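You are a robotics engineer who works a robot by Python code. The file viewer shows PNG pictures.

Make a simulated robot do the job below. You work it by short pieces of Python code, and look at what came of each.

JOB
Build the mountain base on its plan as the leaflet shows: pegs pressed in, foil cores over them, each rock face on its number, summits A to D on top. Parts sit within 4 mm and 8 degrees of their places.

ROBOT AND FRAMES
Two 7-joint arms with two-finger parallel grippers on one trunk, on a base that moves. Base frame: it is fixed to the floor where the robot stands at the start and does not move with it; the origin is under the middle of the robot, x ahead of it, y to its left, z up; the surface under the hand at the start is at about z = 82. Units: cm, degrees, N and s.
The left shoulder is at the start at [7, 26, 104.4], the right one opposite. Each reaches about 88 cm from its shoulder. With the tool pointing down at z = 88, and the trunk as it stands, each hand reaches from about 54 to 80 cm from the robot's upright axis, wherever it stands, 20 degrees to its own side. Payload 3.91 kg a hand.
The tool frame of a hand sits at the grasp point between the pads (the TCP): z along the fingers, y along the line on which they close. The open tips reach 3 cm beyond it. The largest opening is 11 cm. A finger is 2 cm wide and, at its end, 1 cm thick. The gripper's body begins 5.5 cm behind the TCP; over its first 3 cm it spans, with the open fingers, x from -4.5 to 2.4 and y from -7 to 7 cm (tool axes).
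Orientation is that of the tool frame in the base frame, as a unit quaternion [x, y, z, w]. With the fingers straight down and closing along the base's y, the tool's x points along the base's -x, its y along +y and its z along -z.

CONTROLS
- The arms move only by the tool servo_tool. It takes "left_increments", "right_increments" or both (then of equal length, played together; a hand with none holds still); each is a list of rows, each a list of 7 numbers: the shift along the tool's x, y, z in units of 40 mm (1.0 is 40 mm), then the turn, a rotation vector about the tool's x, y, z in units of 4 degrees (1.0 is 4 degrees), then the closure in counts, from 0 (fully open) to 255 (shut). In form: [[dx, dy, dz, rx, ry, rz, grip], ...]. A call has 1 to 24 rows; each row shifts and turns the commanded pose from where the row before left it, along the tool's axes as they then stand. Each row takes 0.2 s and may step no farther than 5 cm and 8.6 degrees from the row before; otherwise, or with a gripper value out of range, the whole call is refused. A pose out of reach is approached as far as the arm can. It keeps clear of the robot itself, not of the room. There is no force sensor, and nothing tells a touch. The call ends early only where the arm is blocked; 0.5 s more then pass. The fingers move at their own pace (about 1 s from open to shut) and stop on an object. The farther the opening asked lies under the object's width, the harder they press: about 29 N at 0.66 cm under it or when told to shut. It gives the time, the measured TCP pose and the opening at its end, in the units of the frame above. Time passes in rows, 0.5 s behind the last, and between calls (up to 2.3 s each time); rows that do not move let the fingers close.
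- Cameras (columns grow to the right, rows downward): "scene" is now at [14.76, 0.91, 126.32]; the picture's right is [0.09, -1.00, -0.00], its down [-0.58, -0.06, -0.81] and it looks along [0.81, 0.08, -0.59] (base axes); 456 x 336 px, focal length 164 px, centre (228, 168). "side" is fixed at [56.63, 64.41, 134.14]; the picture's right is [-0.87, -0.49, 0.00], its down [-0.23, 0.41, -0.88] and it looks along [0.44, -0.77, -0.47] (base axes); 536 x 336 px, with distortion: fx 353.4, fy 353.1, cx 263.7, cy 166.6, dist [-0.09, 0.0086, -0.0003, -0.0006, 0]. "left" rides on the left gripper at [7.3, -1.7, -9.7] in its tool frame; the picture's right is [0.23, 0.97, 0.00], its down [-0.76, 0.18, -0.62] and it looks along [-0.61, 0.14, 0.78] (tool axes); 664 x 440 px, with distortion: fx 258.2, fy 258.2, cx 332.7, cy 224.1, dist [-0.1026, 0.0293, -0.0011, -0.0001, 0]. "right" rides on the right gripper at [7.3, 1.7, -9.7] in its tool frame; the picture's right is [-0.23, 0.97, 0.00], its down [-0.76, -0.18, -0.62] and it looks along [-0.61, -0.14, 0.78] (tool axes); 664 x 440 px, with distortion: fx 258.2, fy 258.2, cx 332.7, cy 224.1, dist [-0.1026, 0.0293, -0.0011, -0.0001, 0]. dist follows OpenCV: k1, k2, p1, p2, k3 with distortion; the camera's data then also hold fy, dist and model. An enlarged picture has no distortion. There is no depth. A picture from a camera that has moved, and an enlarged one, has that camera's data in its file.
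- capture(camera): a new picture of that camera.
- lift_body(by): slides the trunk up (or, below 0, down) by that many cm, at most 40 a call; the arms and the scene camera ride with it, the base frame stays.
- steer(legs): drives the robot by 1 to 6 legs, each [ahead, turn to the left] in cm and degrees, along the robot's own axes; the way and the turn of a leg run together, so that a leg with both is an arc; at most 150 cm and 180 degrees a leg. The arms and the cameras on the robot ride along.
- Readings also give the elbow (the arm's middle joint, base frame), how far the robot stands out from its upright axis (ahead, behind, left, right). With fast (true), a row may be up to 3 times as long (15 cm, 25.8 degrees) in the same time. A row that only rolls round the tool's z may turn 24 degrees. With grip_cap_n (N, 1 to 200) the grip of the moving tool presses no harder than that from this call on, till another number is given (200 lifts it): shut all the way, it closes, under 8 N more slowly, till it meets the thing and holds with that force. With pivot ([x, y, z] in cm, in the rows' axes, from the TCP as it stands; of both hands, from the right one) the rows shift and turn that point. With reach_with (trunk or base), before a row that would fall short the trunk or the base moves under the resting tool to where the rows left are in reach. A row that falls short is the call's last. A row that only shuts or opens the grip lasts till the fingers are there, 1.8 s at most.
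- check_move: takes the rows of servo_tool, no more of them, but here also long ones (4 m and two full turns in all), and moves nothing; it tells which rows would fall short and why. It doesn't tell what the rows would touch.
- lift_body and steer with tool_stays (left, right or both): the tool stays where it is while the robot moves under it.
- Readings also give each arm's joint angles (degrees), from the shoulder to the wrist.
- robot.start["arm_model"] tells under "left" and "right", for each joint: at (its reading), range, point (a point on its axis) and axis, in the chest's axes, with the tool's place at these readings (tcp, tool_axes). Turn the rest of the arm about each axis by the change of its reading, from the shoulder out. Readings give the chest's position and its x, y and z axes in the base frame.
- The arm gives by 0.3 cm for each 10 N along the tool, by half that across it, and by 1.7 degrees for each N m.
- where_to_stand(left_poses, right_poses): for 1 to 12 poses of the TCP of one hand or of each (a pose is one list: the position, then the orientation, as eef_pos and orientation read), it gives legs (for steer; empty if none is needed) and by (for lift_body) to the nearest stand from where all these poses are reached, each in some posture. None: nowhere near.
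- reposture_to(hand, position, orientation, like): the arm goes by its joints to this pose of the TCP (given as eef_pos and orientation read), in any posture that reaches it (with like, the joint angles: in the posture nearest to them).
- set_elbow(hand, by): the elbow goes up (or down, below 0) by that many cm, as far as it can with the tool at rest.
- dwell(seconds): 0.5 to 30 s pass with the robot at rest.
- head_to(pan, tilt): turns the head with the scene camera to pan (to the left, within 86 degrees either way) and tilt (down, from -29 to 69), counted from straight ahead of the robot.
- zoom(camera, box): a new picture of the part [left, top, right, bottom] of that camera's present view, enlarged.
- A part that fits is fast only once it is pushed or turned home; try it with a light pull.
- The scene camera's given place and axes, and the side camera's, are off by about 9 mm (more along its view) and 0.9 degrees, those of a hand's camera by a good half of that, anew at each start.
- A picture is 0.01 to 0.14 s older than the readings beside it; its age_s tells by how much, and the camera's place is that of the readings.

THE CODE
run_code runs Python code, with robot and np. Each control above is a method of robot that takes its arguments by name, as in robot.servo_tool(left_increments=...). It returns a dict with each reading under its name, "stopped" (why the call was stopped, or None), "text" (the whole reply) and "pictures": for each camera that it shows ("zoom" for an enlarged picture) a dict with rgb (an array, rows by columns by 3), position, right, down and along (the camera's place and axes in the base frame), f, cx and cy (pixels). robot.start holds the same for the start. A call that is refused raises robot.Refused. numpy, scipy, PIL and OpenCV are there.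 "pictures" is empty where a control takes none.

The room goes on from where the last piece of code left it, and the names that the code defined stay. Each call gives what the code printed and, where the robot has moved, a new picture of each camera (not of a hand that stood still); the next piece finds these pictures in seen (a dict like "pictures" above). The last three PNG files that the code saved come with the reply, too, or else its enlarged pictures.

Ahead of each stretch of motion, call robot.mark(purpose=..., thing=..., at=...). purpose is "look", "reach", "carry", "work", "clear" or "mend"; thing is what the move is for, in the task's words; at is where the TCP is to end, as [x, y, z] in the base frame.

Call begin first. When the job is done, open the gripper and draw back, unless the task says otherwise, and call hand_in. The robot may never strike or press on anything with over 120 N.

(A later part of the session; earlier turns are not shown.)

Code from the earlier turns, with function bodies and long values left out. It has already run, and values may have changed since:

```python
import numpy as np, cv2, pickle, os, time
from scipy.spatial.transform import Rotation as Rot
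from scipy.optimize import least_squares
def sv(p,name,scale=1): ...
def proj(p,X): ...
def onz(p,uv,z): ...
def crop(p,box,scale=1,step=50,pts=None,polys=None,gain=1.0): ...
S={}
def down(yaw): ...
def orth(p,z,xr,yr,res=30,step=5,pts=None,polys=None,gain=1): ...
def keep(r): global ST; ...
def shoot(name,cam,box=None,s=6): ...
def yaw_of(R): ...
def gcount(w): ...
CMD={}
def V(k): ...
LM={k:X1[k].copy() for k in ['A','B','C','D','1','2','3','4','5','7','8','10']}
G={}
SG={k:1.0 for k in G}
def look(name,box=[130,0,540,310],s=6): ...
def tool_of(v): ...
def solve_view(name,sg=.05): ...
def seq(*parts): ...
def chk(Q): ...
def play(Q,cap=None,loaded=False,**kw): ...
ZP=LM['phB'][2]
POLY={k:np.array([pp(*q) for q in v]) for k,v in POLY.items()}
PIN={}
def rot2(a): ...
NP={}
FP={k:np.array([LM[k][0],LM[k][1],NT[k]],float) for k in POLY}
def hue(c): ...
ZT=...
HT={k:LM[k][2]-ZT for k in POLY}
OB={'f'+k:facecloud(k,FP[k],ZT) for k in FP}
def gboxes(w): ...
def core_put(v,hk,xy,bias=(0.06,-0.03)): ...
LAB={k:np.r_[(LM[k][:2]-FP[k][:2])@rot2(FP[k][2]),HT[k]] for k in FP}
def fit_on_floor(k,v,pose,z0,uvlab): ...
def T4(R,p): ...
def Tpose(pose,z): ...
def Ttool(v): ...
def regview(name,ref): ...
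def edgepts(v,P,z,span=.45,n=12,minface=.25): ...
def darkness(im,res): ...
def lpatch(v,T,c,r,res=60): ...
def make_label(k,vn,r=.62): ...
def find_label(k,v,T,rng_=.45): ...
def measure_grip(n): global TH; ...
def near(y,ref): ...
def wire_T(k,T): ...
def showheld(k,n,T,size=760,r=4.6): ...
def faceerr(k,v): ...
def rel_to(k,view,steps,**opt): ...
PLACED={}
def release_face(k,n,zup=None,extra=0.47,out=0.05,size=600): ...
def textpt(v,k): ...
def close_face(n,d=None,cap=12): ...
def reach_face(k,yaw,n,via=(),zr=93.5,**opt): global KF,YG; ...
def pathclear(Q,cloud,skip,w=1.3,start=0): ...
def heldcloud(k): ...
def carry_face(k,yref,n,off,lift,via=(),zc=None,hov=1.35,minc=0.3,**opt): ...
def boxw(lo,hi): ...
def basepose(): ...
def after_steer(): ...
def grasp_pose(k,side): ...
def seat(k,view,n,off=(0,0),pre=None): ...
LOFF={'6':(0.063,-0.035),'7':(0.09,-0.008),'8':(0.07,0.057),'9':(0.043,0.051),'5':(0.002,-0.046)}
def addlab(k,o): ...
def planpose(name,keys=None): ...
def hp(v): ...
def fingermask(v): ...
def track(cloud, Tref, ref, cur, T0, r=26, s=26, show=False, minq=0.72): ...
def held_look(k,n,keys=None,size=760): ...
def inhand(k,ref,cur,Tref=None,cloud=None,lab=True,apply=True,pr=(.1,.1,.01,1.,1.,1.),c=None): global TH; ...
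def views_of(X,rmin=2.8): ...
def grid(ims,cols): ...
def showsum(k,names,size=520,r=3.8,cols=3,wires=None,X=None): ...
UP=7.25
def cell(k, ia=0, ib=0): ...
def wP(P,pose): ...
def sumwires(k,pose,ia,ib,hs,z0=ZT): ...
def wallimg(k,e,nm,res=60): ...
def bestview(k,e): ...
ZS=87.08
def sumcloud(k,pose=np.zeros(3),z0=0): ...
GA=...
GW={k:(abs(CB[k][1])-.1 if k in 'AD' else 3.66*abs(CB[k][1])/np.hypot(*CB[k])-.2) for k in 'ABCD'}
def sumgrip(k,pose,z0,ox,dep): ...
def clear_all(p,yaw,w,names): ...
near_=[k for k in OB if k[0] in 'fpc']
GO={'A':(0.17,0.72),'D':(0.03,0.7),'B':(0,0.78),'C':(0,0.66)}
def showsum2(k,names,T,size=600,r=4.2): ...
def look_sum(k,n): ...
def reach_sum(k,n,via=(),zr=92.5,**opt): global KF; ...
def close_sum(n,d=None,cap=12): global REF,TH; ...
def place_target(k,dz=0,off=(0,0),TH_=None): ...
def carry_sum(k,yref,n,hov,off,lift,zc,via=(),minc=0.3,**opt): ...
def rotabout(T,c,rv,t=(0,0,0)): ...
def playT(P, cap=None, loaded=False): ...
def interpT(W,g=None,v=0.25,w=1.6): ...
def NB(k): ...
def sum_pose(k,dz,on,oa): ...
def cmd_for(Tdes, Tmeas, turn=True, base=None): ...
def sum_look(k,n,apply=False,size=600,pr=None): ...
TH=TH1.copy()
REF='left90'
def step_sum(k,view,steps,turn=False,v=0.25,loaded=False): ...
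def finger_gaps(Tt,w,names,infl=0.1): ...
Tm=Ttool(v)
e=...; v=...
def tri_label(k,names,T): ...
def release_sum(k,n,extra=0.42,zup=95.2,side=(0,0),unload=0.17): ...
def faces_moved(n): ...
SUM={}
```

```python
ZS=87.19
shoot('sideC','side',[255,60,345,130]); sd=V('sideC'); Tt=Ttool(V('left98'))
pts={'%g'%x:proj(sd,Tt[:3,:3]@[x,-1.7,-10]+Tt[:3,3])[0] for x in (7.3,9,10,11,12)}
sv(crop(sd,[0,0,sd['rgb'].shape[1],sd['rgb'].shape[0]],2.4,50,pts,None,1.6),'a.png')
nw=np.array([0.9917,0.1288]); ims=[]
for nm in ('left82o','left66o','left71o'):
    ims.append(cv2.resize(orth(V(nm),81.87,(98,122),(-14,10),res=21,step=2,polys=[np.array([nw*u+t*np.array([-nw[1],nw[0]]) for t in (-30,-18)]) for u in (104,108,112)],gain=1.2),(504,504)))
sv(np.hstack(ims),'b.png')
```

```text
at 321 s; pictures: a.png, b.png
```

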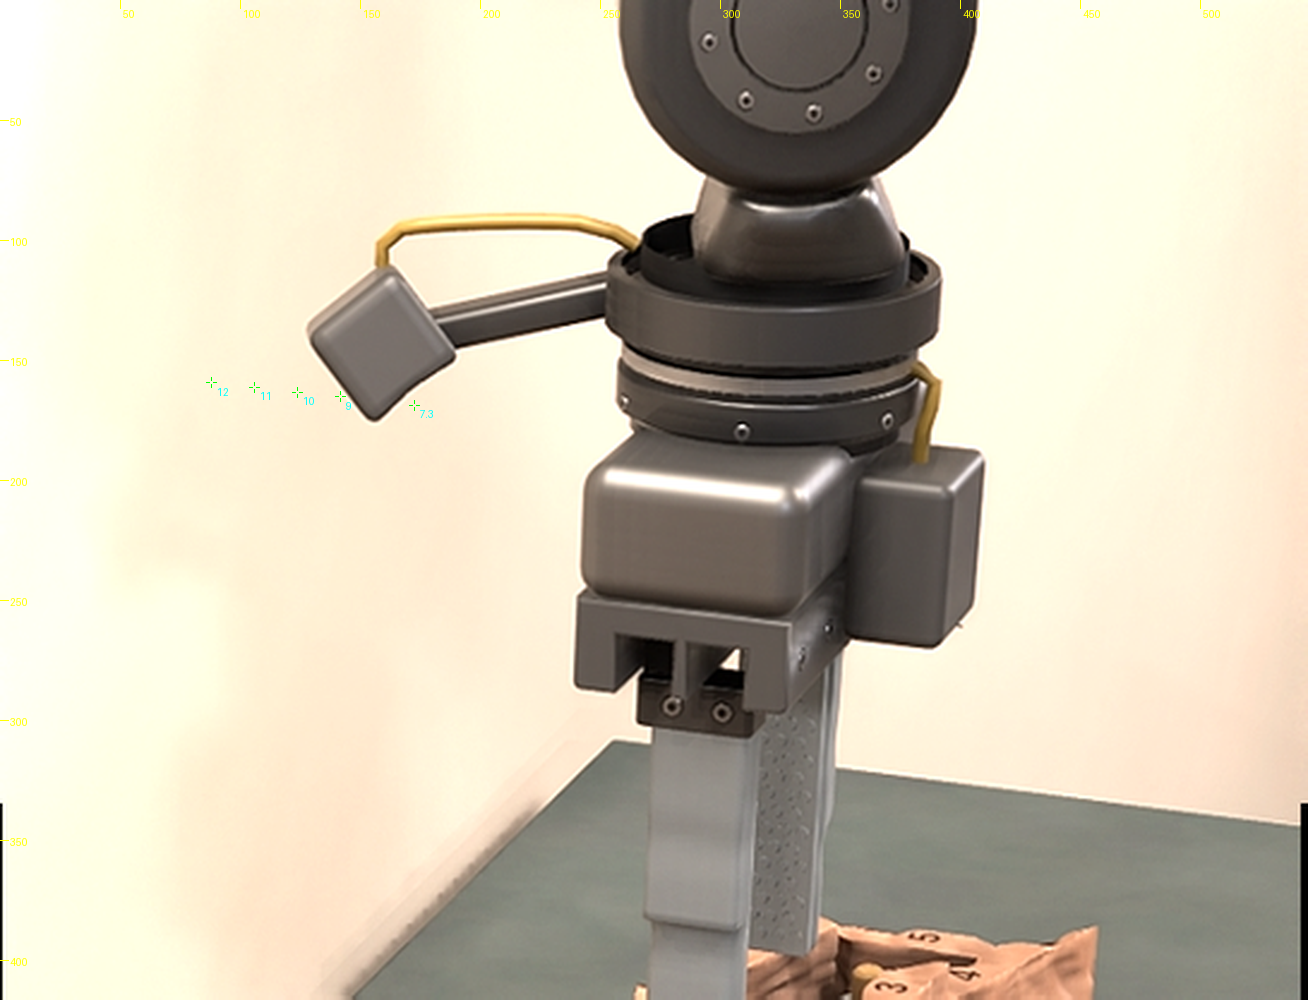

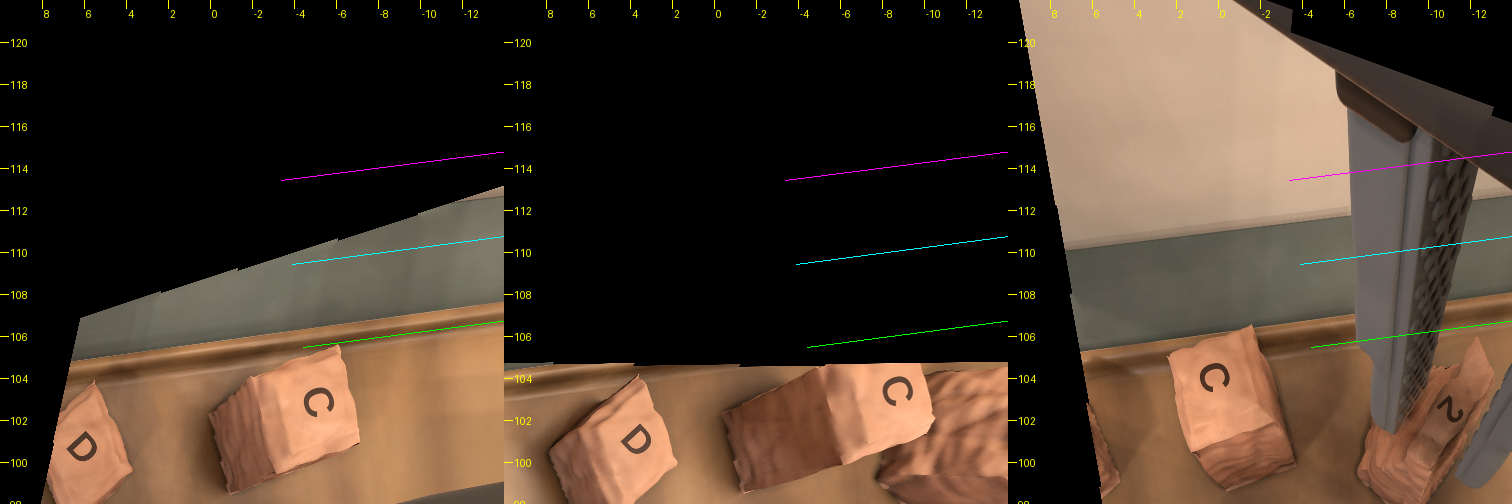

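```python
GO['D']=(0.08,0.66)
print(sumgrip('D',FP['D'],ZT,*GO['D']))
dd=reach_sum('D',99,via=[(96,-10,95.0,-205)],zr=92.5)
```

```text
(array([99.651,  6.21 , 87.183]), np.float64(-227.76328487915197))
clearance 2.0 2.0 2.0 3.0 - - - - - - - 3.9 - 3.7 3.7 3.7
16 rows ok
t 324.3 tcp [99.62  6.24 87.23] yaw 132.20 lean [-0.16  0.2 ] cmd-err [-0.031  0.03  -0.033] w 5.09 q [  75   85 -121   46  -52   29 -120] elbow [ 78.  -1. 124.] chestz 126.94 stopped None
left99o dv [ 0.    0.11  0.01 -0.02  0.    0.  ] res {'SD': 0.6}
want-minus-tcp [ 0.117 -0.118 -0.163] tool axes [ 0.166 -0.007  0.162] yaw -227.76328487915197 132.18318332031123 ncc 0.99 edges {1: -0.02}
at 324 s; pictures: scene, left, side, a.png
```

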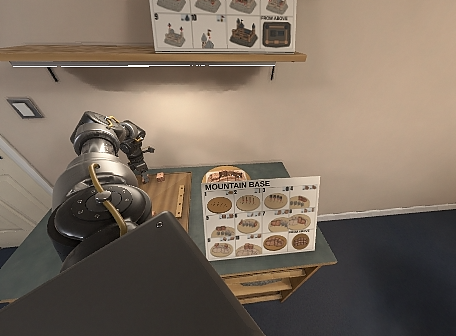

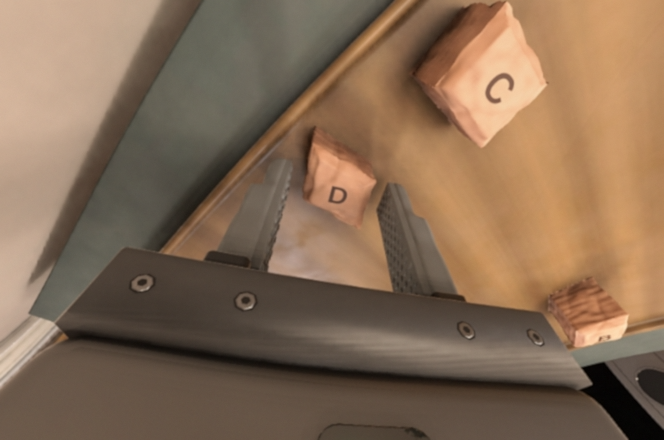

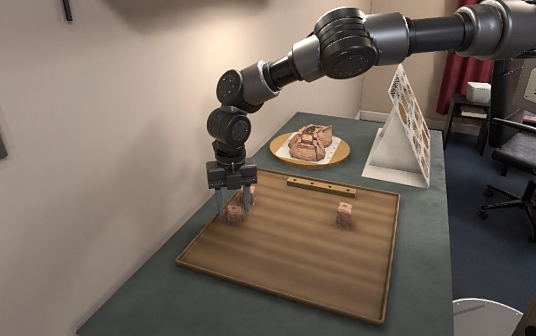

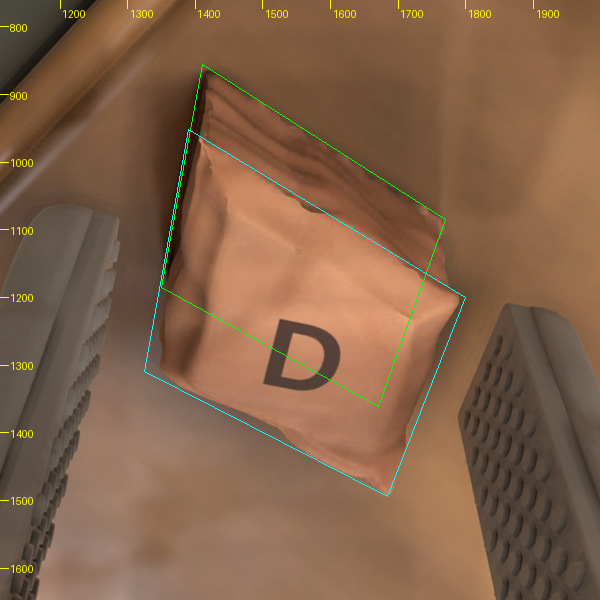

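```python
T=Tpose(FP['C'],ZT); LM['SC']=T[:3,:3]@LAB['C']+T[:3,3]; uv,q=find_label('C',V('left99o'),T); print(q); G['SC','left99o']=uv; SG['SC','left99o']=1.0; v=solve_view('left99o')
dd=sumgrip('D',FP['D'],ZT,*GO['D'])[0]-tool_of(v)[0]; print(dd)
close_sum(99,d=dd*[.7,.7,.9]); TREF=None
```

```text
0.9891642
left99o dv [-0.    0.1   0.03 -0.03  0.01 -0.02] res {'SD': 1.6, 'SC': 0.7}
[ 0.118 -0.126 -0.141]
t 326.0 tcp [99.63  6.23 87.23] yaw 132.35 lean [0.2  0.16] cmd-err [-0.104  0.108  0.094] w 3.76 q [  75   86 -121   46  -52   29 -120] elbow [ 78.  -1. 124.] chestz 126.94 stopped None
regview: few matches
moved by closing [0.149 0.008] ncc 0.99
inhand 224 patches d [-0.01 -0.01  0.    0.13 -0.17 -0.62] res med 0.16 hole in tool [ 0.007 -0.042  4.749] was [ 0.009 -0.046  4.749]
grip depth 0.58 lean [-0.21  0.04] yaw vs tool -0.52
at 326 s; pictures: scene, left, side, a.png
```

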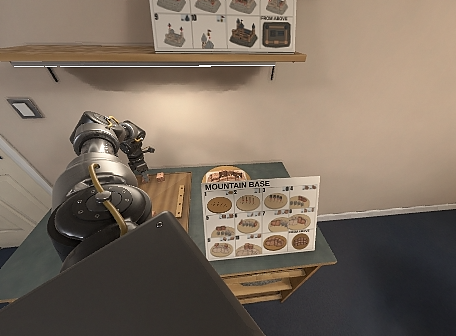

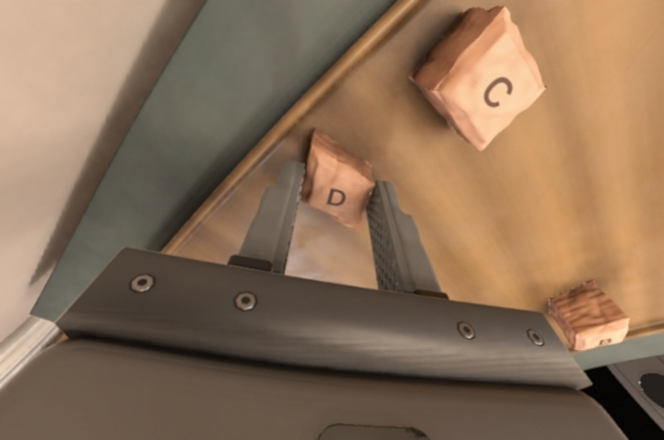

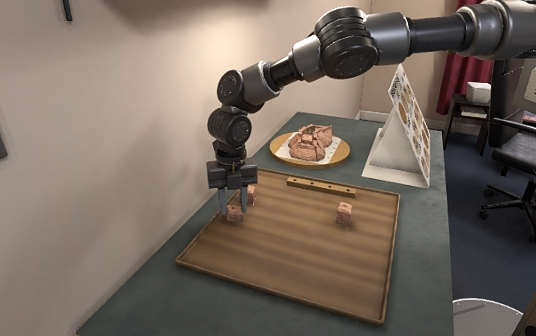

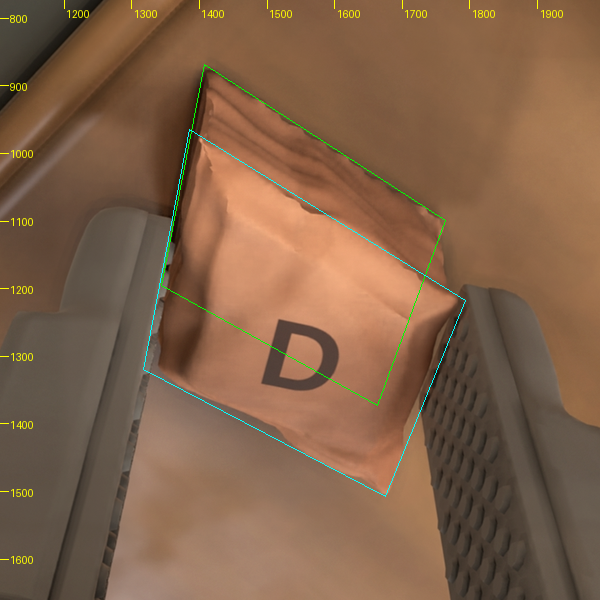

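```python
def regrip_measure(k,n,others):
    global TH
    name='left%dg'%n
    for o in others:
        uv,q=find_label(o,V(name),Tpose(FP[o],ZT))
        if uv is not None and q>.9: G['S'+o,name]=uv; SG['S'+o,name]=1.0
    v=solve_view(name); T=Tpose(FP[k],ZT); uv,q=find_label(k,v,T); X=onz(v,uv,ZT+LAB[k][2])[0]; T2=T.copy(); T2[:2,3]+=X[:2]-LM['S'+k][:2]
    print('moved by closing',T2[:2,3]-T[:2,3],(T2[:3,3]-T[:3,3])@tool_of(v)[1]); TH=np.linalg.inv(Ttool(v))@T2; inhand(k,REF,name,cloud=sumcloud(k))
regrip_measure('D',99,'C')
def carry_sum(k,yref,n,hov,on,oa,lift,zc,via=(),minc=0.25,**opt):
    p=CMD['p']; Tt=sum_pose(k,hov,on,oa)@np.linalg.inv(TH); t=Tt[:3,3]; y=near(yaw_of(Tt[:3,:3]),yref)
    robot.mark(purpose='carry',thing='summit '+k,at=[float(x) for x in place_target(k)[0]])
    o=dict(r=[1.5]+[4]*len(via)+[0.8],w=8.5,acc=1.3,vend=0.5,v=4.0); o.update(opt)
    Q=seq(('go',[(p[0],p[1],lift)]+list(via)+[(t[0],t[1],zc,y),tuple(t)],o))
    assert pathclear(Q,sumcloud(k)@TH[:3,:3].T+TH[:3,3],['s'+k],w=GW[k])>minc
    play(chk(Q)); return sum_look(k,n,apply=True)
v,e,dy=carry_sum('D',-173,100,2.15,-0.12,-0.55,94.0,96.2,via=[(95.5,-22,96.2,-192)])
```

```text
left99g dv [ 0.02  0.05  0.01 -0.01  0.    0.01] res {'SC': 0.3}
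moved by closing [0.078 0.027] [ 0.033 -0.076  0.   ]
inhand 224 patches d [-0.   -0.01  0.   -0.12 -0.16 -0.54] res med 0.18 hole in tool [-0.005 -0.027  4.774] was [-0.007 -0.042  4.776]
clearance 3.9 3.9 - 3.1 3.2 3.5 - - - - 3.3 1.3:sA 1.3:sA 1.3:sA 1.7 1.8 0.7:f3 0.6:f6
18 rows ok
t 330.1 tcp [ 99.42 -44.84  94.15] yaw -172.43 lean [-0.12  0.11] cmd-err [0.067 0.036 0.037] w 3.76 q [  93   45 -114   64  -71   12  -16] elbow [ 85. -27. 128.] chestz 127.23 stopped None
left100 dv [ 0.01  0.04  0.04  0.04  0.01 -0.02] A B D 7 9 1 2 3  max 2.3
inhand 133 patches d [0.   0.   0.   0.   0.16 0.05] res med 0.25 hole in tool [-0.007 -0.029  4.772] was [-0.005 -0.027  4.774]
across -0.103 along -0.440 dz 2.175 yaw -0.05 lean [-0.14  0.19]
at 330 s; pictures: scene, left, side, a.png
```

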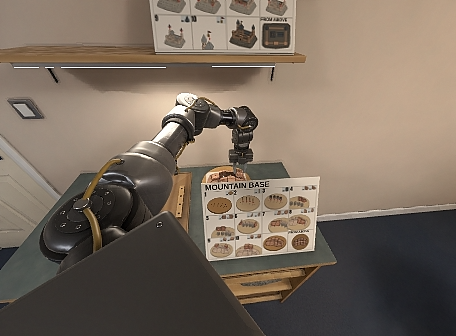

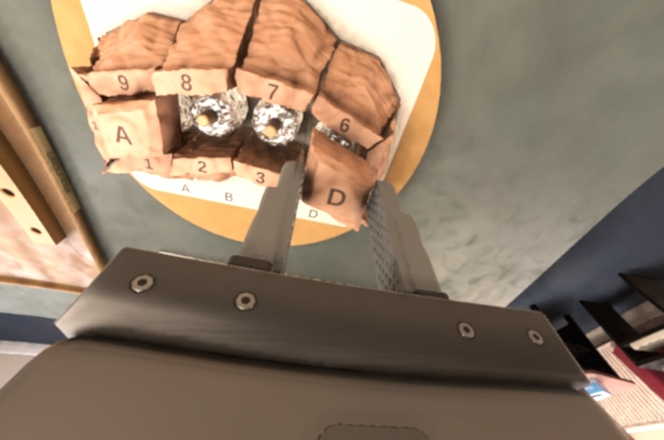

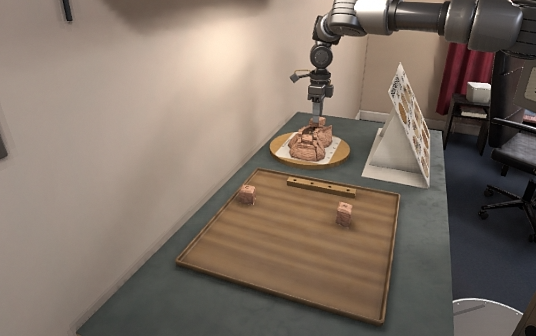

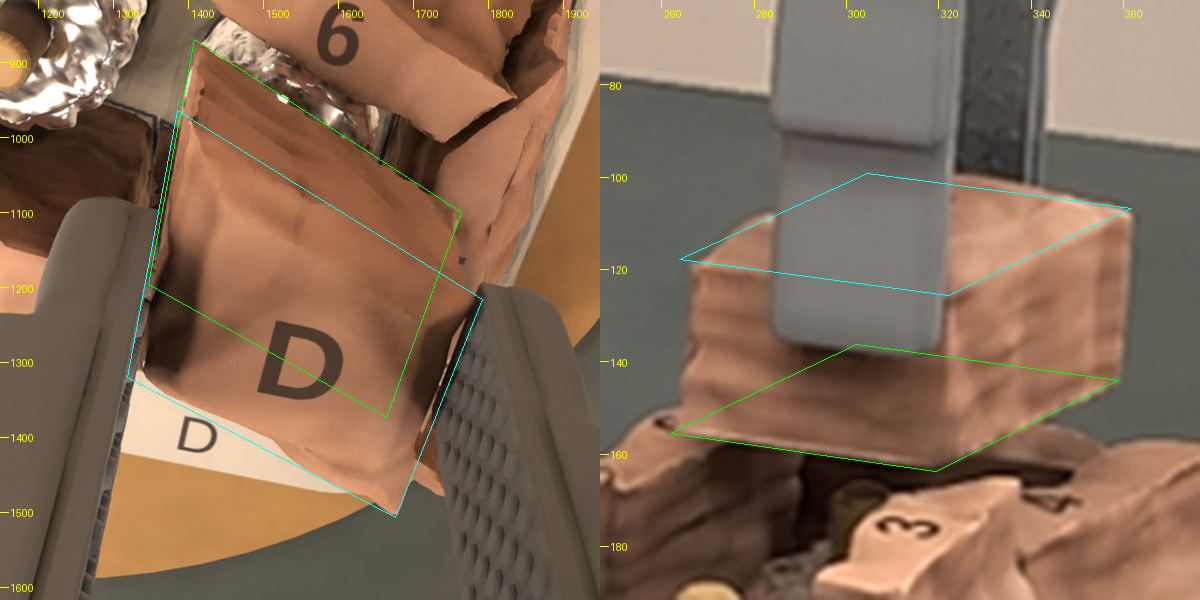

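```python
step_sum('D',v,[(1.85,-0.09,-0.2),(1.52,-0.09,-0.16)],v=0.21); v,e,dy=sum_look('D',101,size=500)
```

```text
t 331.5 tcp [ 99.48 -44.64  93.46] yaw -172.55 lean [-0.12  0.11] cmd-err [ 0.057 -0.035  0.002] w 3.76 q [  93   45 -117   64  -69   12  -15] elbow [ 85. -27. 127.] chestz 127.19 stopped None
left101 dv [ 0.    0.01  0.02  0.11  0.02 -0.04] A B D 7 9 1 3  max 1.6
inhand 146 patches d [ 0.02  0.    0.02  0.02 -0.2  -0.07] res med 0.33 hole in tool [ 0.016 -0.033  4.751] was [-0.007 -0.029  4.772]
across -0.004 along -0.238 dz 1.528 yaw -0.22 lean [-0.35  0.1 ]
at 331 s; pictures: scene, left, side, a.png
```

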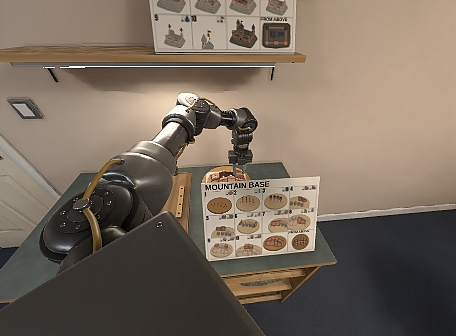

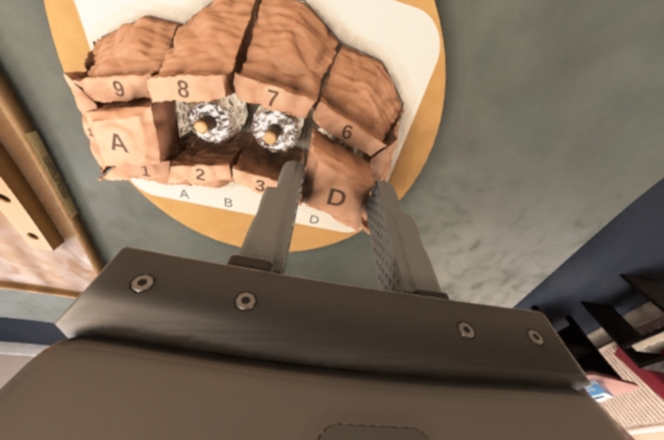

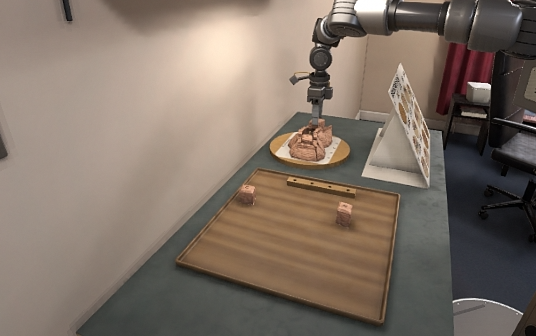

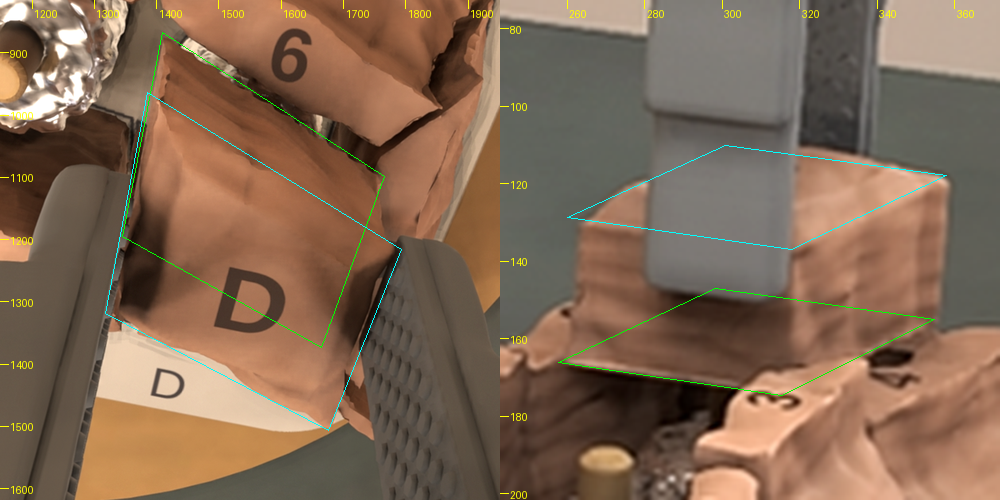

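```python
step_sum('D',v,[(1.52,0.06,0.03),(1.22,0.06,0.03)],v=0.15); v,e,dy=sum_look('D',102,size=500)
```

```text
t 332.7 tcp [ 99.69 -44.38  93.22] yaw -172.43 lean [-0.12  0.11] cmd-err [ 0.125 -0.03   0.049] w 3.76 q [  93   45 -117   64  -69   12  -16] elbow [ 85. -27. 127.] chestz 127.19 stopped None
left102 dv [-0.02  0.02 -0.01  0.13  0.02 -0.02] A B D 7 8 9 2  max 2.5
inhand 136 patches d [ 0.01  0.    0.01  0.28  0.08 -0.04] res med 0.23 hole in tool [-0.004 -0.044  4.761] was [-0.007 -0.029  4.772]
across 0.081 along 0.068 dz 1.271 yaw -0.11 lean [-0.06 -0.11]
at 333 s; pictures: scene, side, a.png
```

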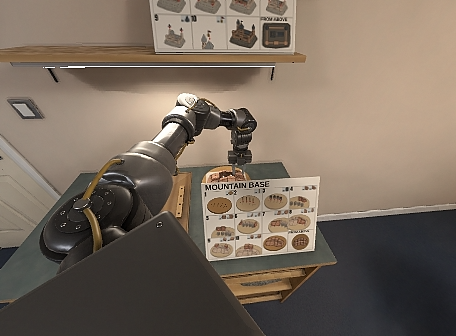

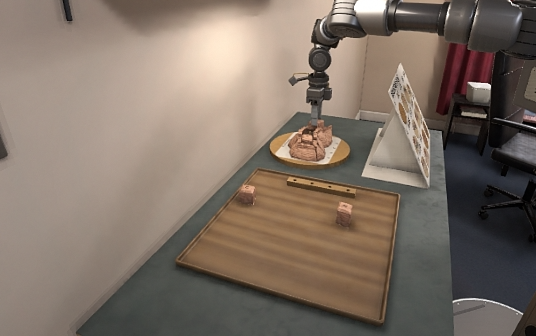

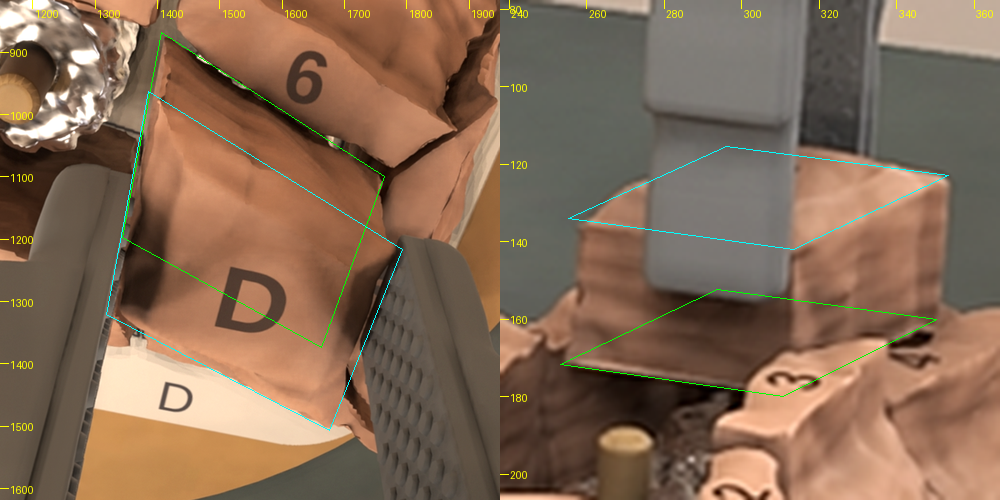

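```python
playT(interpT([(CMD['p']-[0,0,e[2]-0.84],CMD['R'])],v=0.15)); v,e,dy=sum_look('D',103,size=500)
Tm=Ttool(v); Tt=Tm.copy(); Tt[2,3]-=e[2]; print(finger_gaps(Tt,3.8,near_),'| open',finger_gaps(Tt,4.2,near_))
```

```text
t 333.7 tcp [ 99.56 -44.43  92.67] yaw -172.43 lean [-0.12  0.11] cmd-err [-0.005 -0.08  -0.07 ] w 3.76 q [  92   45 -117   63  -68   12  -16] elbow [ 85. -27. 127.] chestz 127.19 stopped None
left103 dv [-0.   -0.   -0.01  0.01 -0.   -0.03] A B D 7 2  max 1.2
inhand 142 patches d [ 0.01  0.    0.01  0.16  0.08 -0.01] res med 0.27 hole in tool [-0.005 -0.038  4.763] was [-0.007 -0.029  4.772]
across 0.042 along 0.048 dz 0.796 yaw -0.12 lean [0.08 0.06]
f3 0.12 f6 0.15 f4 0.40 f5 0.64 | open f3 0.10 f6 0.23 f4 0.46 f5 0.64
at 334 s; pictures: scene, left, side, a.png
```

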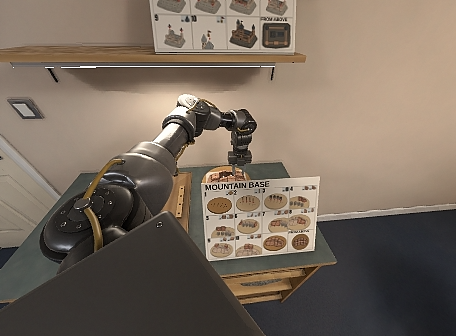

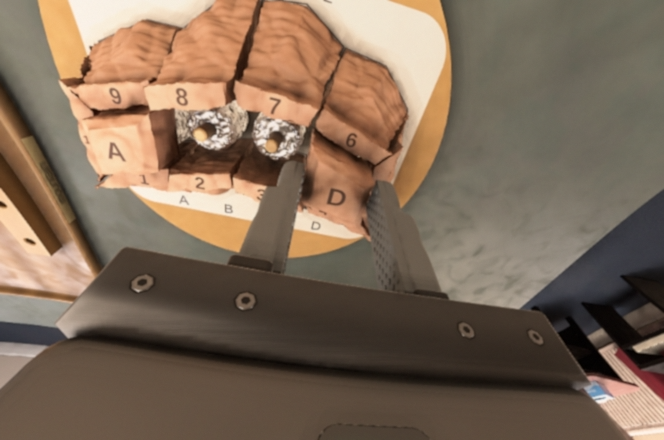

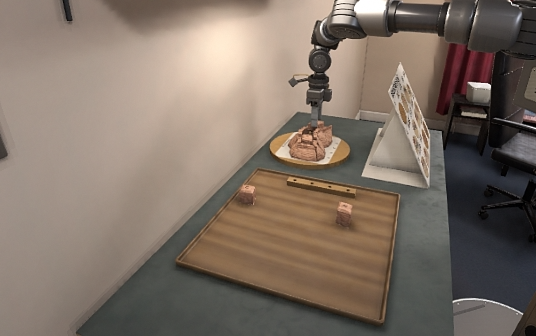

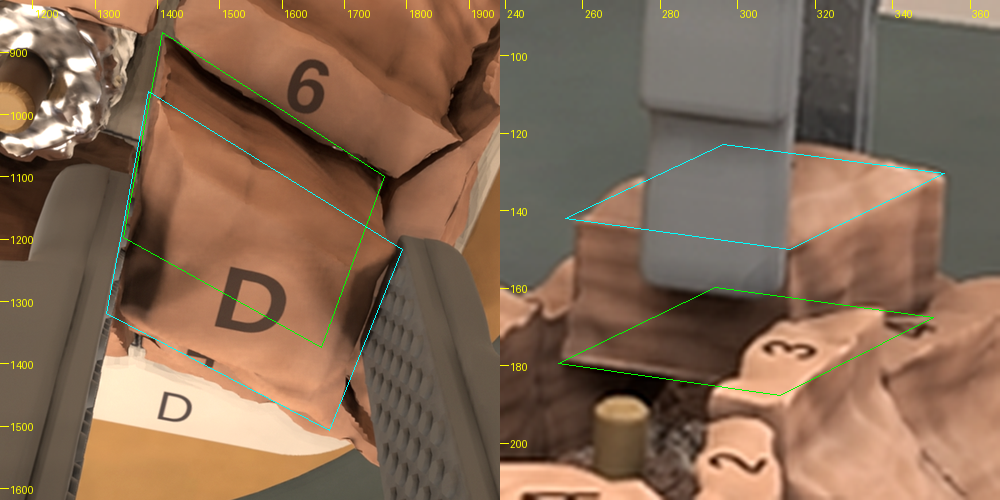

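```python
step_sum('D',v,[(0.4,0.05,-0.05),(-0.14,0.05,-0.05)],v=0.2); v,e,dy=sum_look('D',104,size=500); os.replace('a.png','b.png')
if e[2]<0.1:
    release_sum('D',105,unload=0.1); fm=faces_moved(105)
```

```text
t 335.0 tcp [ 99.62 -44.53  91.93] yaw -172.43 lean [-0.12  0.11] cmd-err [ 0.066 -0.092  0.117] w 3.76 q [  91   44 -116   63  -68   12  -16] elbow [ 85. -27. 127.] chestz 127.19 stopped None
left104 dv [ 0.   -0.04  0.01  0.05  0.01 -0.01] A B D 7 2 4  max 1.3
inhand 142 patches d [-0.    0.    0.    0.24  0.14  0.07] res med 0.30 hole in tool [-0.013 -0.041  4.772] was [-0.007 -0.029  4.772]
across 0.011 along -0.056 dz -0.053 yaw -0.04 lean [0.05 0.03]
t 337.6 tcp [ 99.6  -44.49  95.26] yaw -172.43 lean [-0.12  0.11] cmd-err [ 0.046 -0.052  0.06 ] w 4.83 q [  95   46 -116   65  -71   12  -15] elbow [ 85. -27. 128.] chestz 127.19 stopped None
left105 dv [-0.03  0.04  0.03  0.08  0.02 -0.03] A B D 7 8 9 5 1 4  max 2.2
label off its place [ 0.039  0.034 -0.024] across 0.03 along 0.04 res 0.00
faces moved {'6': [0.05, 0.02], '7': [-0.01, 0.01], '8': [0.02, -0.0], '9': [0.0, -0.01], '5': [0.01, -0.02], '1': [0.01, -0.01], '2': [-0.02, 0.03], '4': [-0.0, -0.0]}
at 338 s; pictures: scene, left, side, b.png, a.png
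```

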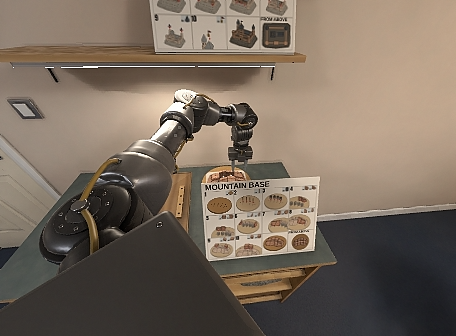

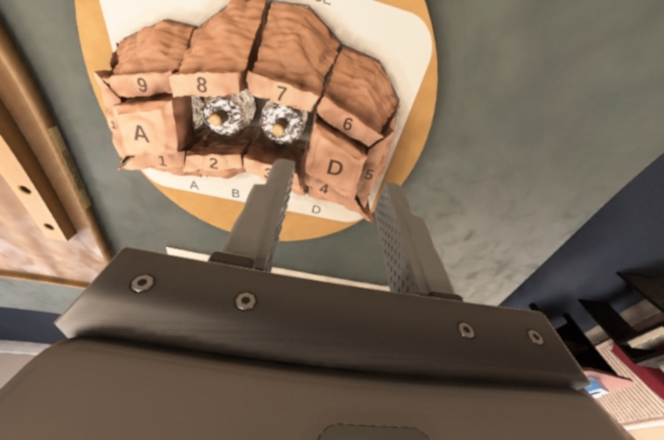

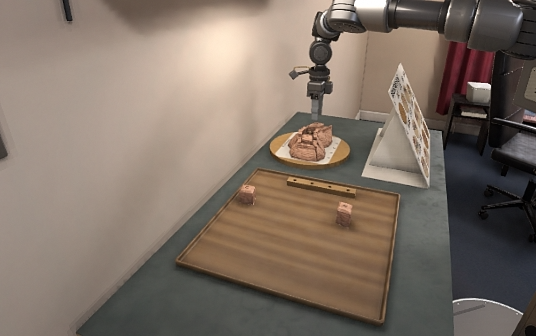

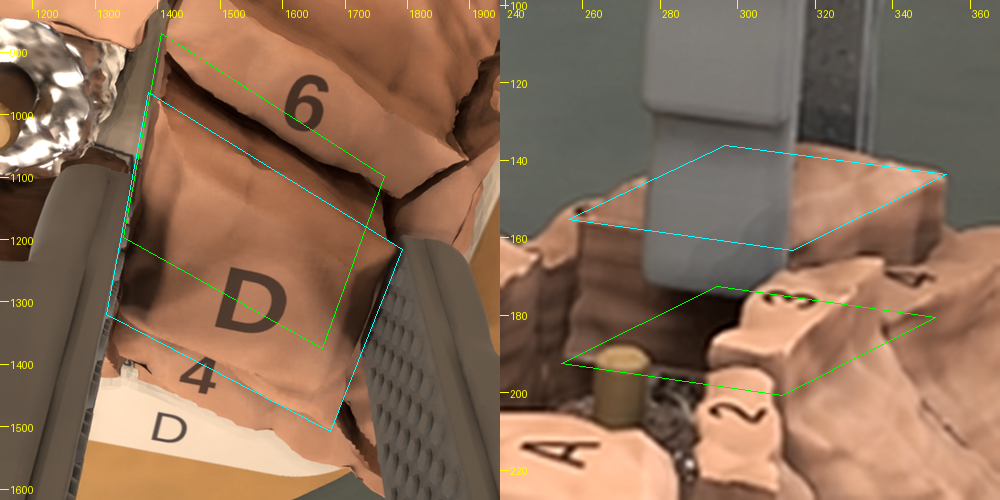

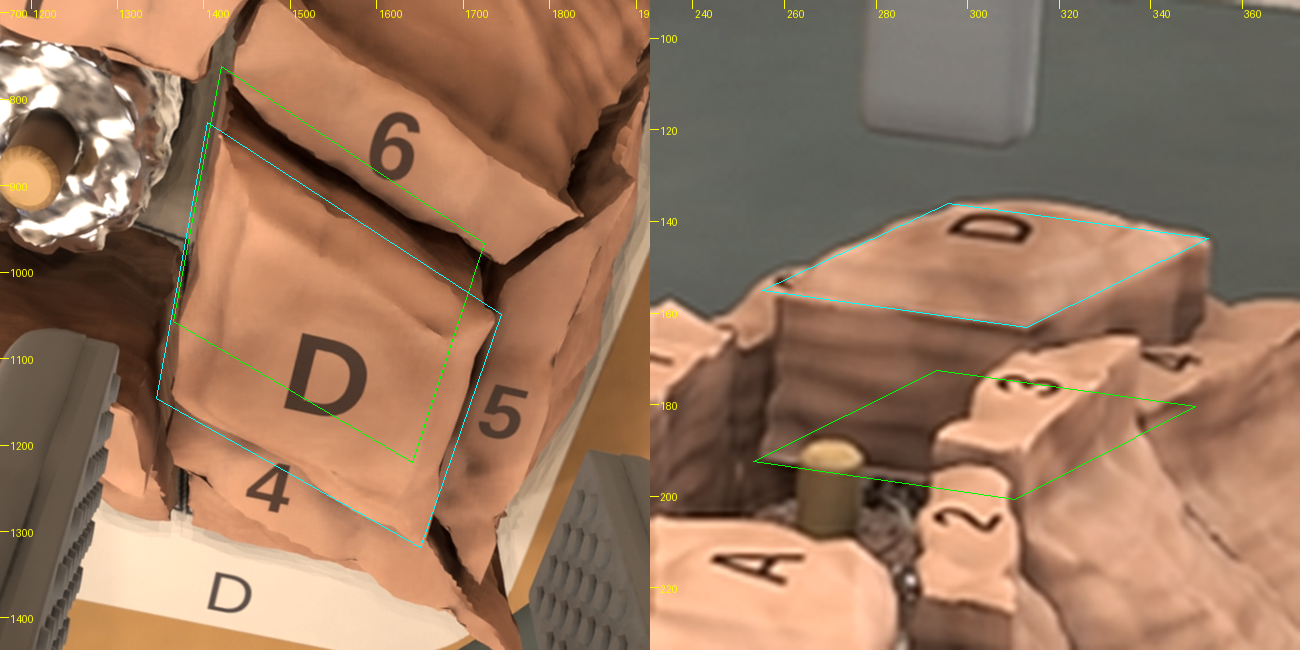

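```python
addlab('6',np.array(LOFF['6'])+[0.04,0.0]); GO['B']=(0,0.9); GO['C']=(0,0.78); GA['B']-=180
print(sumgrip('B',FP['B'],ZT,*GO['B']))
dd=reach_sum('B',106,via=[(92,-22,95.3,-210)],zr=93.2)
```

```text
(array([75.771, -5.375, 88.513]), np.float64(-260.3670071734871))
clearance 2.2 2.2 2.2 2.1 2.1 2.5 2.9 - - - - - - - - - - -
18 rows ok
t 341.8 tcp [75.77 -5.43 88.47] yaw 99.41 lean [-0.01  0.16] cmd-err [-0.001 -0.055 -0.123] w 4.63 q [  78  114 -116  122  -56  -14 -121] elbow [ 64.  10. 128.] chestz 127.21 stopped None
left106o dv [ 0.09  0.1   0.01 -0.02  0.02  0.  ] res {'SB': 0.8}
want-minus-tcp [ 0.108 -0.008 -0.07 ] tool axes [ 0.026 -0.105  0.07 ] yaw -260.3670071734871 99.42858871769052 ncc 0.99 edges {2: -0.01}
at 342 s; pictures: scene, left, side, a.png
```

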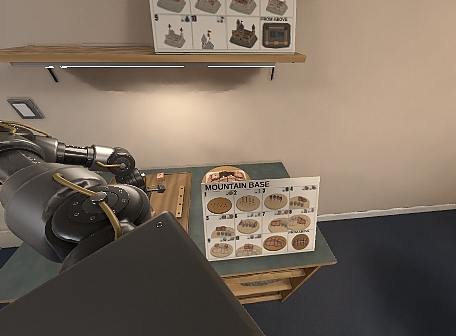

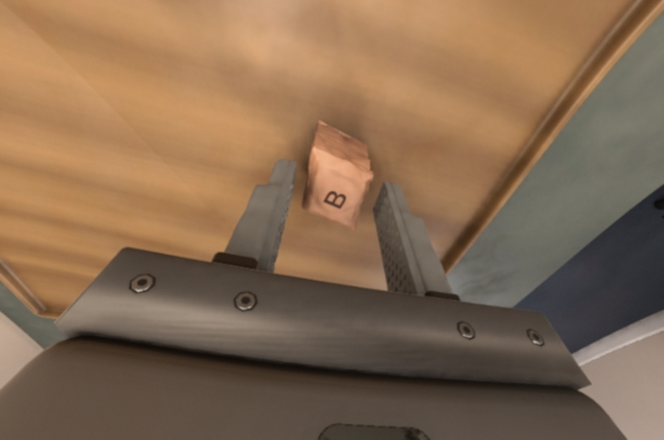

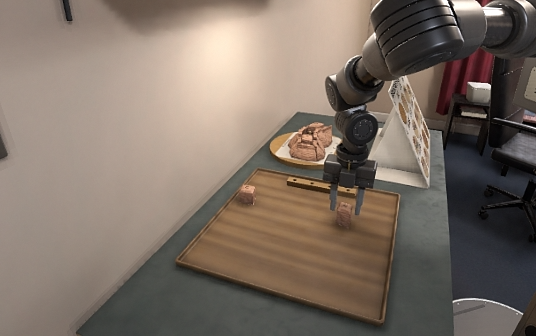

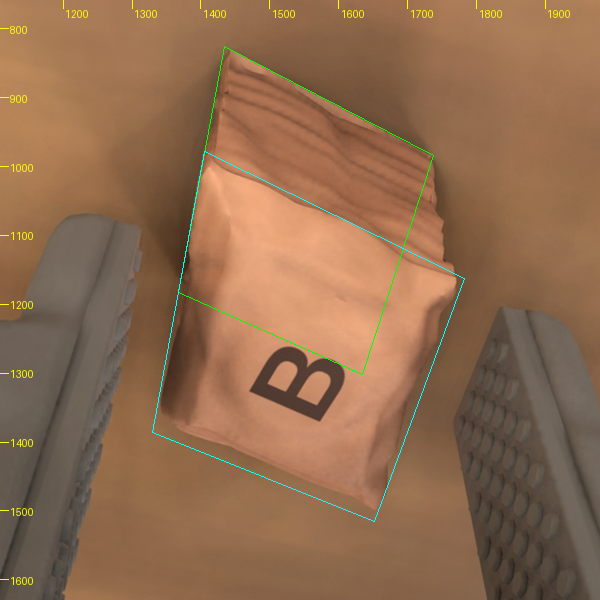

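```python
close_sum(106,d=np.array([0.06,0.0,-0.03])); TREF=None
```

```text
t 343.1 tcp [75.76 -5.39 88.58] yaw 99.41 lean [ 0. -0.] cmd-err [-0.071 -0.015  0.017] w 3.39 q [  79  114 -116  122  -56  -14 -121] elbow [ 65.  11. 128.] chestz 127.21 stopped None
regview: few matches
moved by closing [ 0.101 -0.027] ncc 0.99
inhand 258 patches d [-0.01  0.01 -0.    0.03  0.02 -0.67] res med 0.16 hole in tool [ 0.019 -0.015  6.056] was [ 0.028 -0.02   6.054]
grip depth 0.84 lean [ 0.02 -0.03] yaw vs tool -0.47
at 343 s; pictures: scene, left, side, a.png
```

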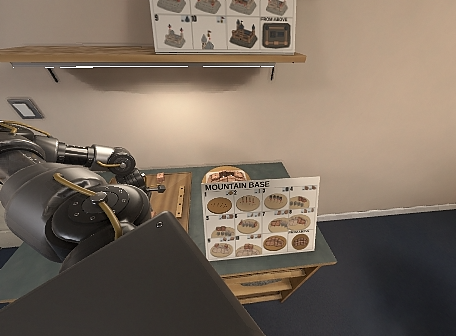

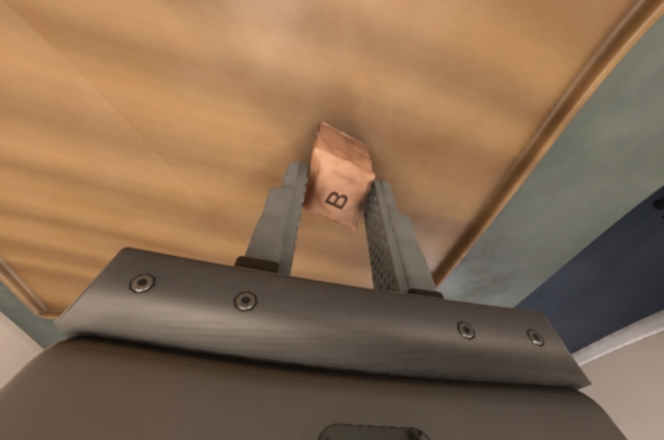

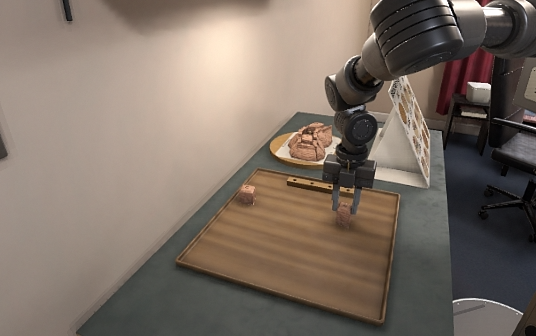

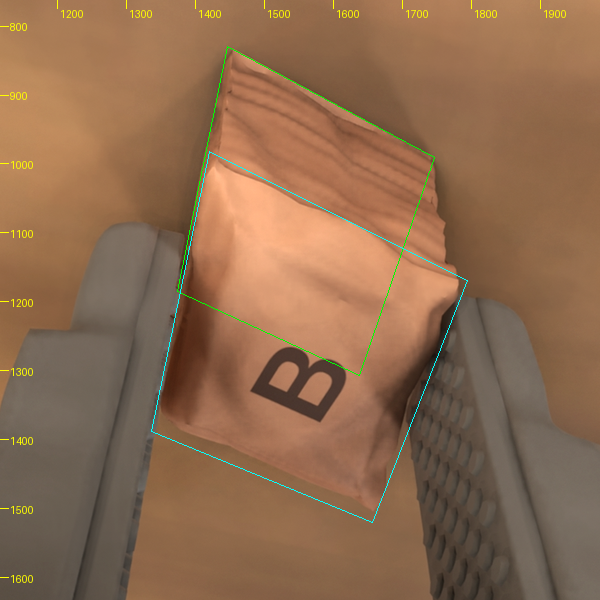

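```python
print({n:S[n]['state']['left_gripper_width'] for n in ('left13g','left16g','left22g','left25g')})
TH=rotabout(TH,np.zeros(3),[0,0,0.25])
v,e,dy=carry_sum('B',-249,107,3.35,-0.12,-0.45,95.5,98.2,via=[(91,-24,98.0,-253)])
```

```text
{'left13g': 0.64, 'left16g': 0.65, 'left22g': 3.17, 'left25g': 3.18}
clearance - - - - - - - - - 3.1 1.9 1.9 2.0 1.2:f8 0.8:f8
15 rows ok
t 347.4 tcp [ 99.22 -36.98  96.73] yaw 111.19 lean [ 0. -0.] cmd-err [ 0.057 -0.188  0.134] w 3.39 q [ 100   57 -118   76  -72   10  -93] elbow [ 85. -19. 130.] chestz 127.37 stopped None
left107 dv [ 0.    0.04  0.03 -0.01 -0.01 -0.03] B C D MO UN AIN BA SE 6 7 8 3 4  max 2.3
inhand 149 patches d [ 0.   -0.01 -0.   -0.19 -0.26 -0.32] res med 0.29 hole in tool [ 0.045 -0.031  6.06 ] was [ 0.019 -0.015  6.056]
across -0.084 along -0.579 dz 3.489 yaw -0.48 lean [-0.22  0.12]
at 347 s; pictures: scene, left, side, a.png
```

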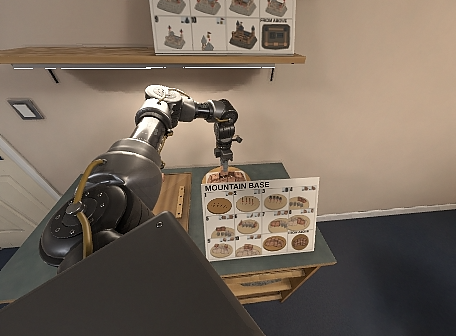

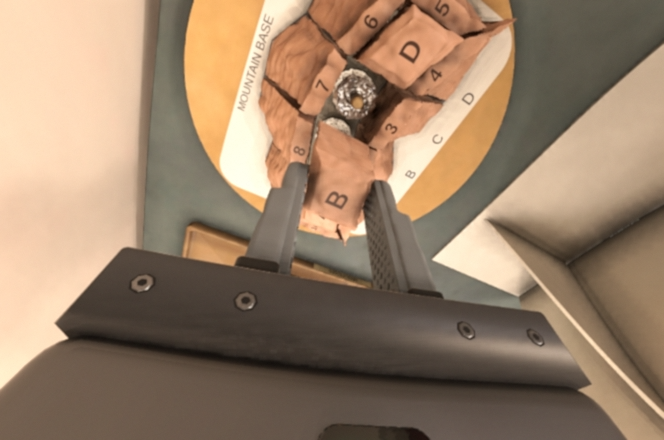

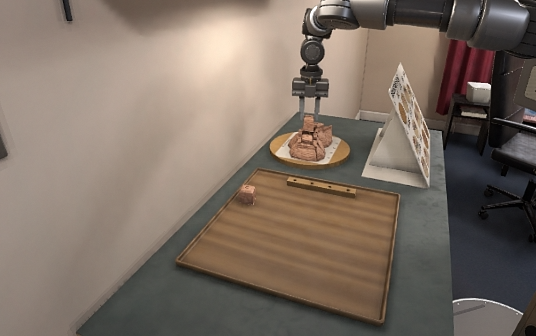

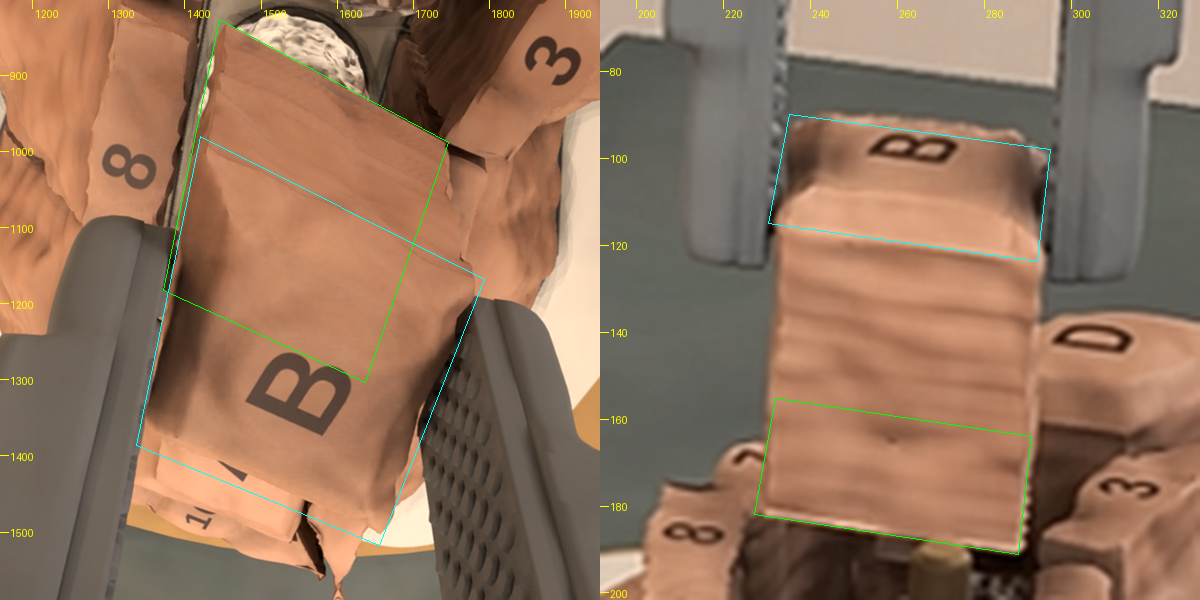

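```python
def side_check(k,n):
    v_=V('left%d'%n); T=Ttool(v_)@TH; d,r=tri_label(k,['left%d'%n,'side%d'%n],T); n_,a_=NB(k); print('two cameras minus hand estimate: across %.3f along %.3f z %.3f res %.3f'%(d[:2]@n_,d[:2]@a_,d[2],r))
    sd=V('side%d'%n); uv,q=find_label(k,sd,T); print('side px',(uv-proj(sd,T[:3,:3]@LAB[k]+T[:3,3])[0]).round(2),{o:(lambda u:None if u[0] is None or u[1]<.85 else (u[0]-proj(sd,LM['L'+o])[0]).round(2).tolist())(find_label(o,sd,PLACED[o])) for o in ('8','2','3','9','1')})
side_check('B',107)
sd=V('side107'); T=Ttool(V('left107'))@TH; K=9; x0,y0=205,150
im=cv2.resize(sd['rgb'][y0:y0+85,x0:x0+115],None,fx=K*1.4,fy=K*1.4,interpolation=cv2.INTER_CUBIC).copy(); U=proj(sd,np.c_[cell('B',.03,.05),np.zeros(4)]@T[:3,:3].T+T[:3,3])
cv2.polylines(im,[((U-[x0,y0]+.5)*K*1.4).astype(np.int32)],True,(0,255,0),1)
for o in '82':
    U=proj(sd,np.c_[np.array(POLY[o])[:2],np.full(2,ZP+HT[o])]); cv2.polylines(im,[((U-[x0,y0]+.5)*K*1.4).astype(np.int32)],False,(0,255,255),1)
sv(im,'a.png')
```

```text
two cameras minus hand estimate: across -0.001 along -0.020 z 0.023 res 0.008
side px [ 0.21 -0.54] {'8': None, '2': [0.04, -0.13], '3': [0.11, -0.36], '9': [0.16, -0.13], '1': [0.22, 0.16]}
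at 347 s; pictures: a.png
```

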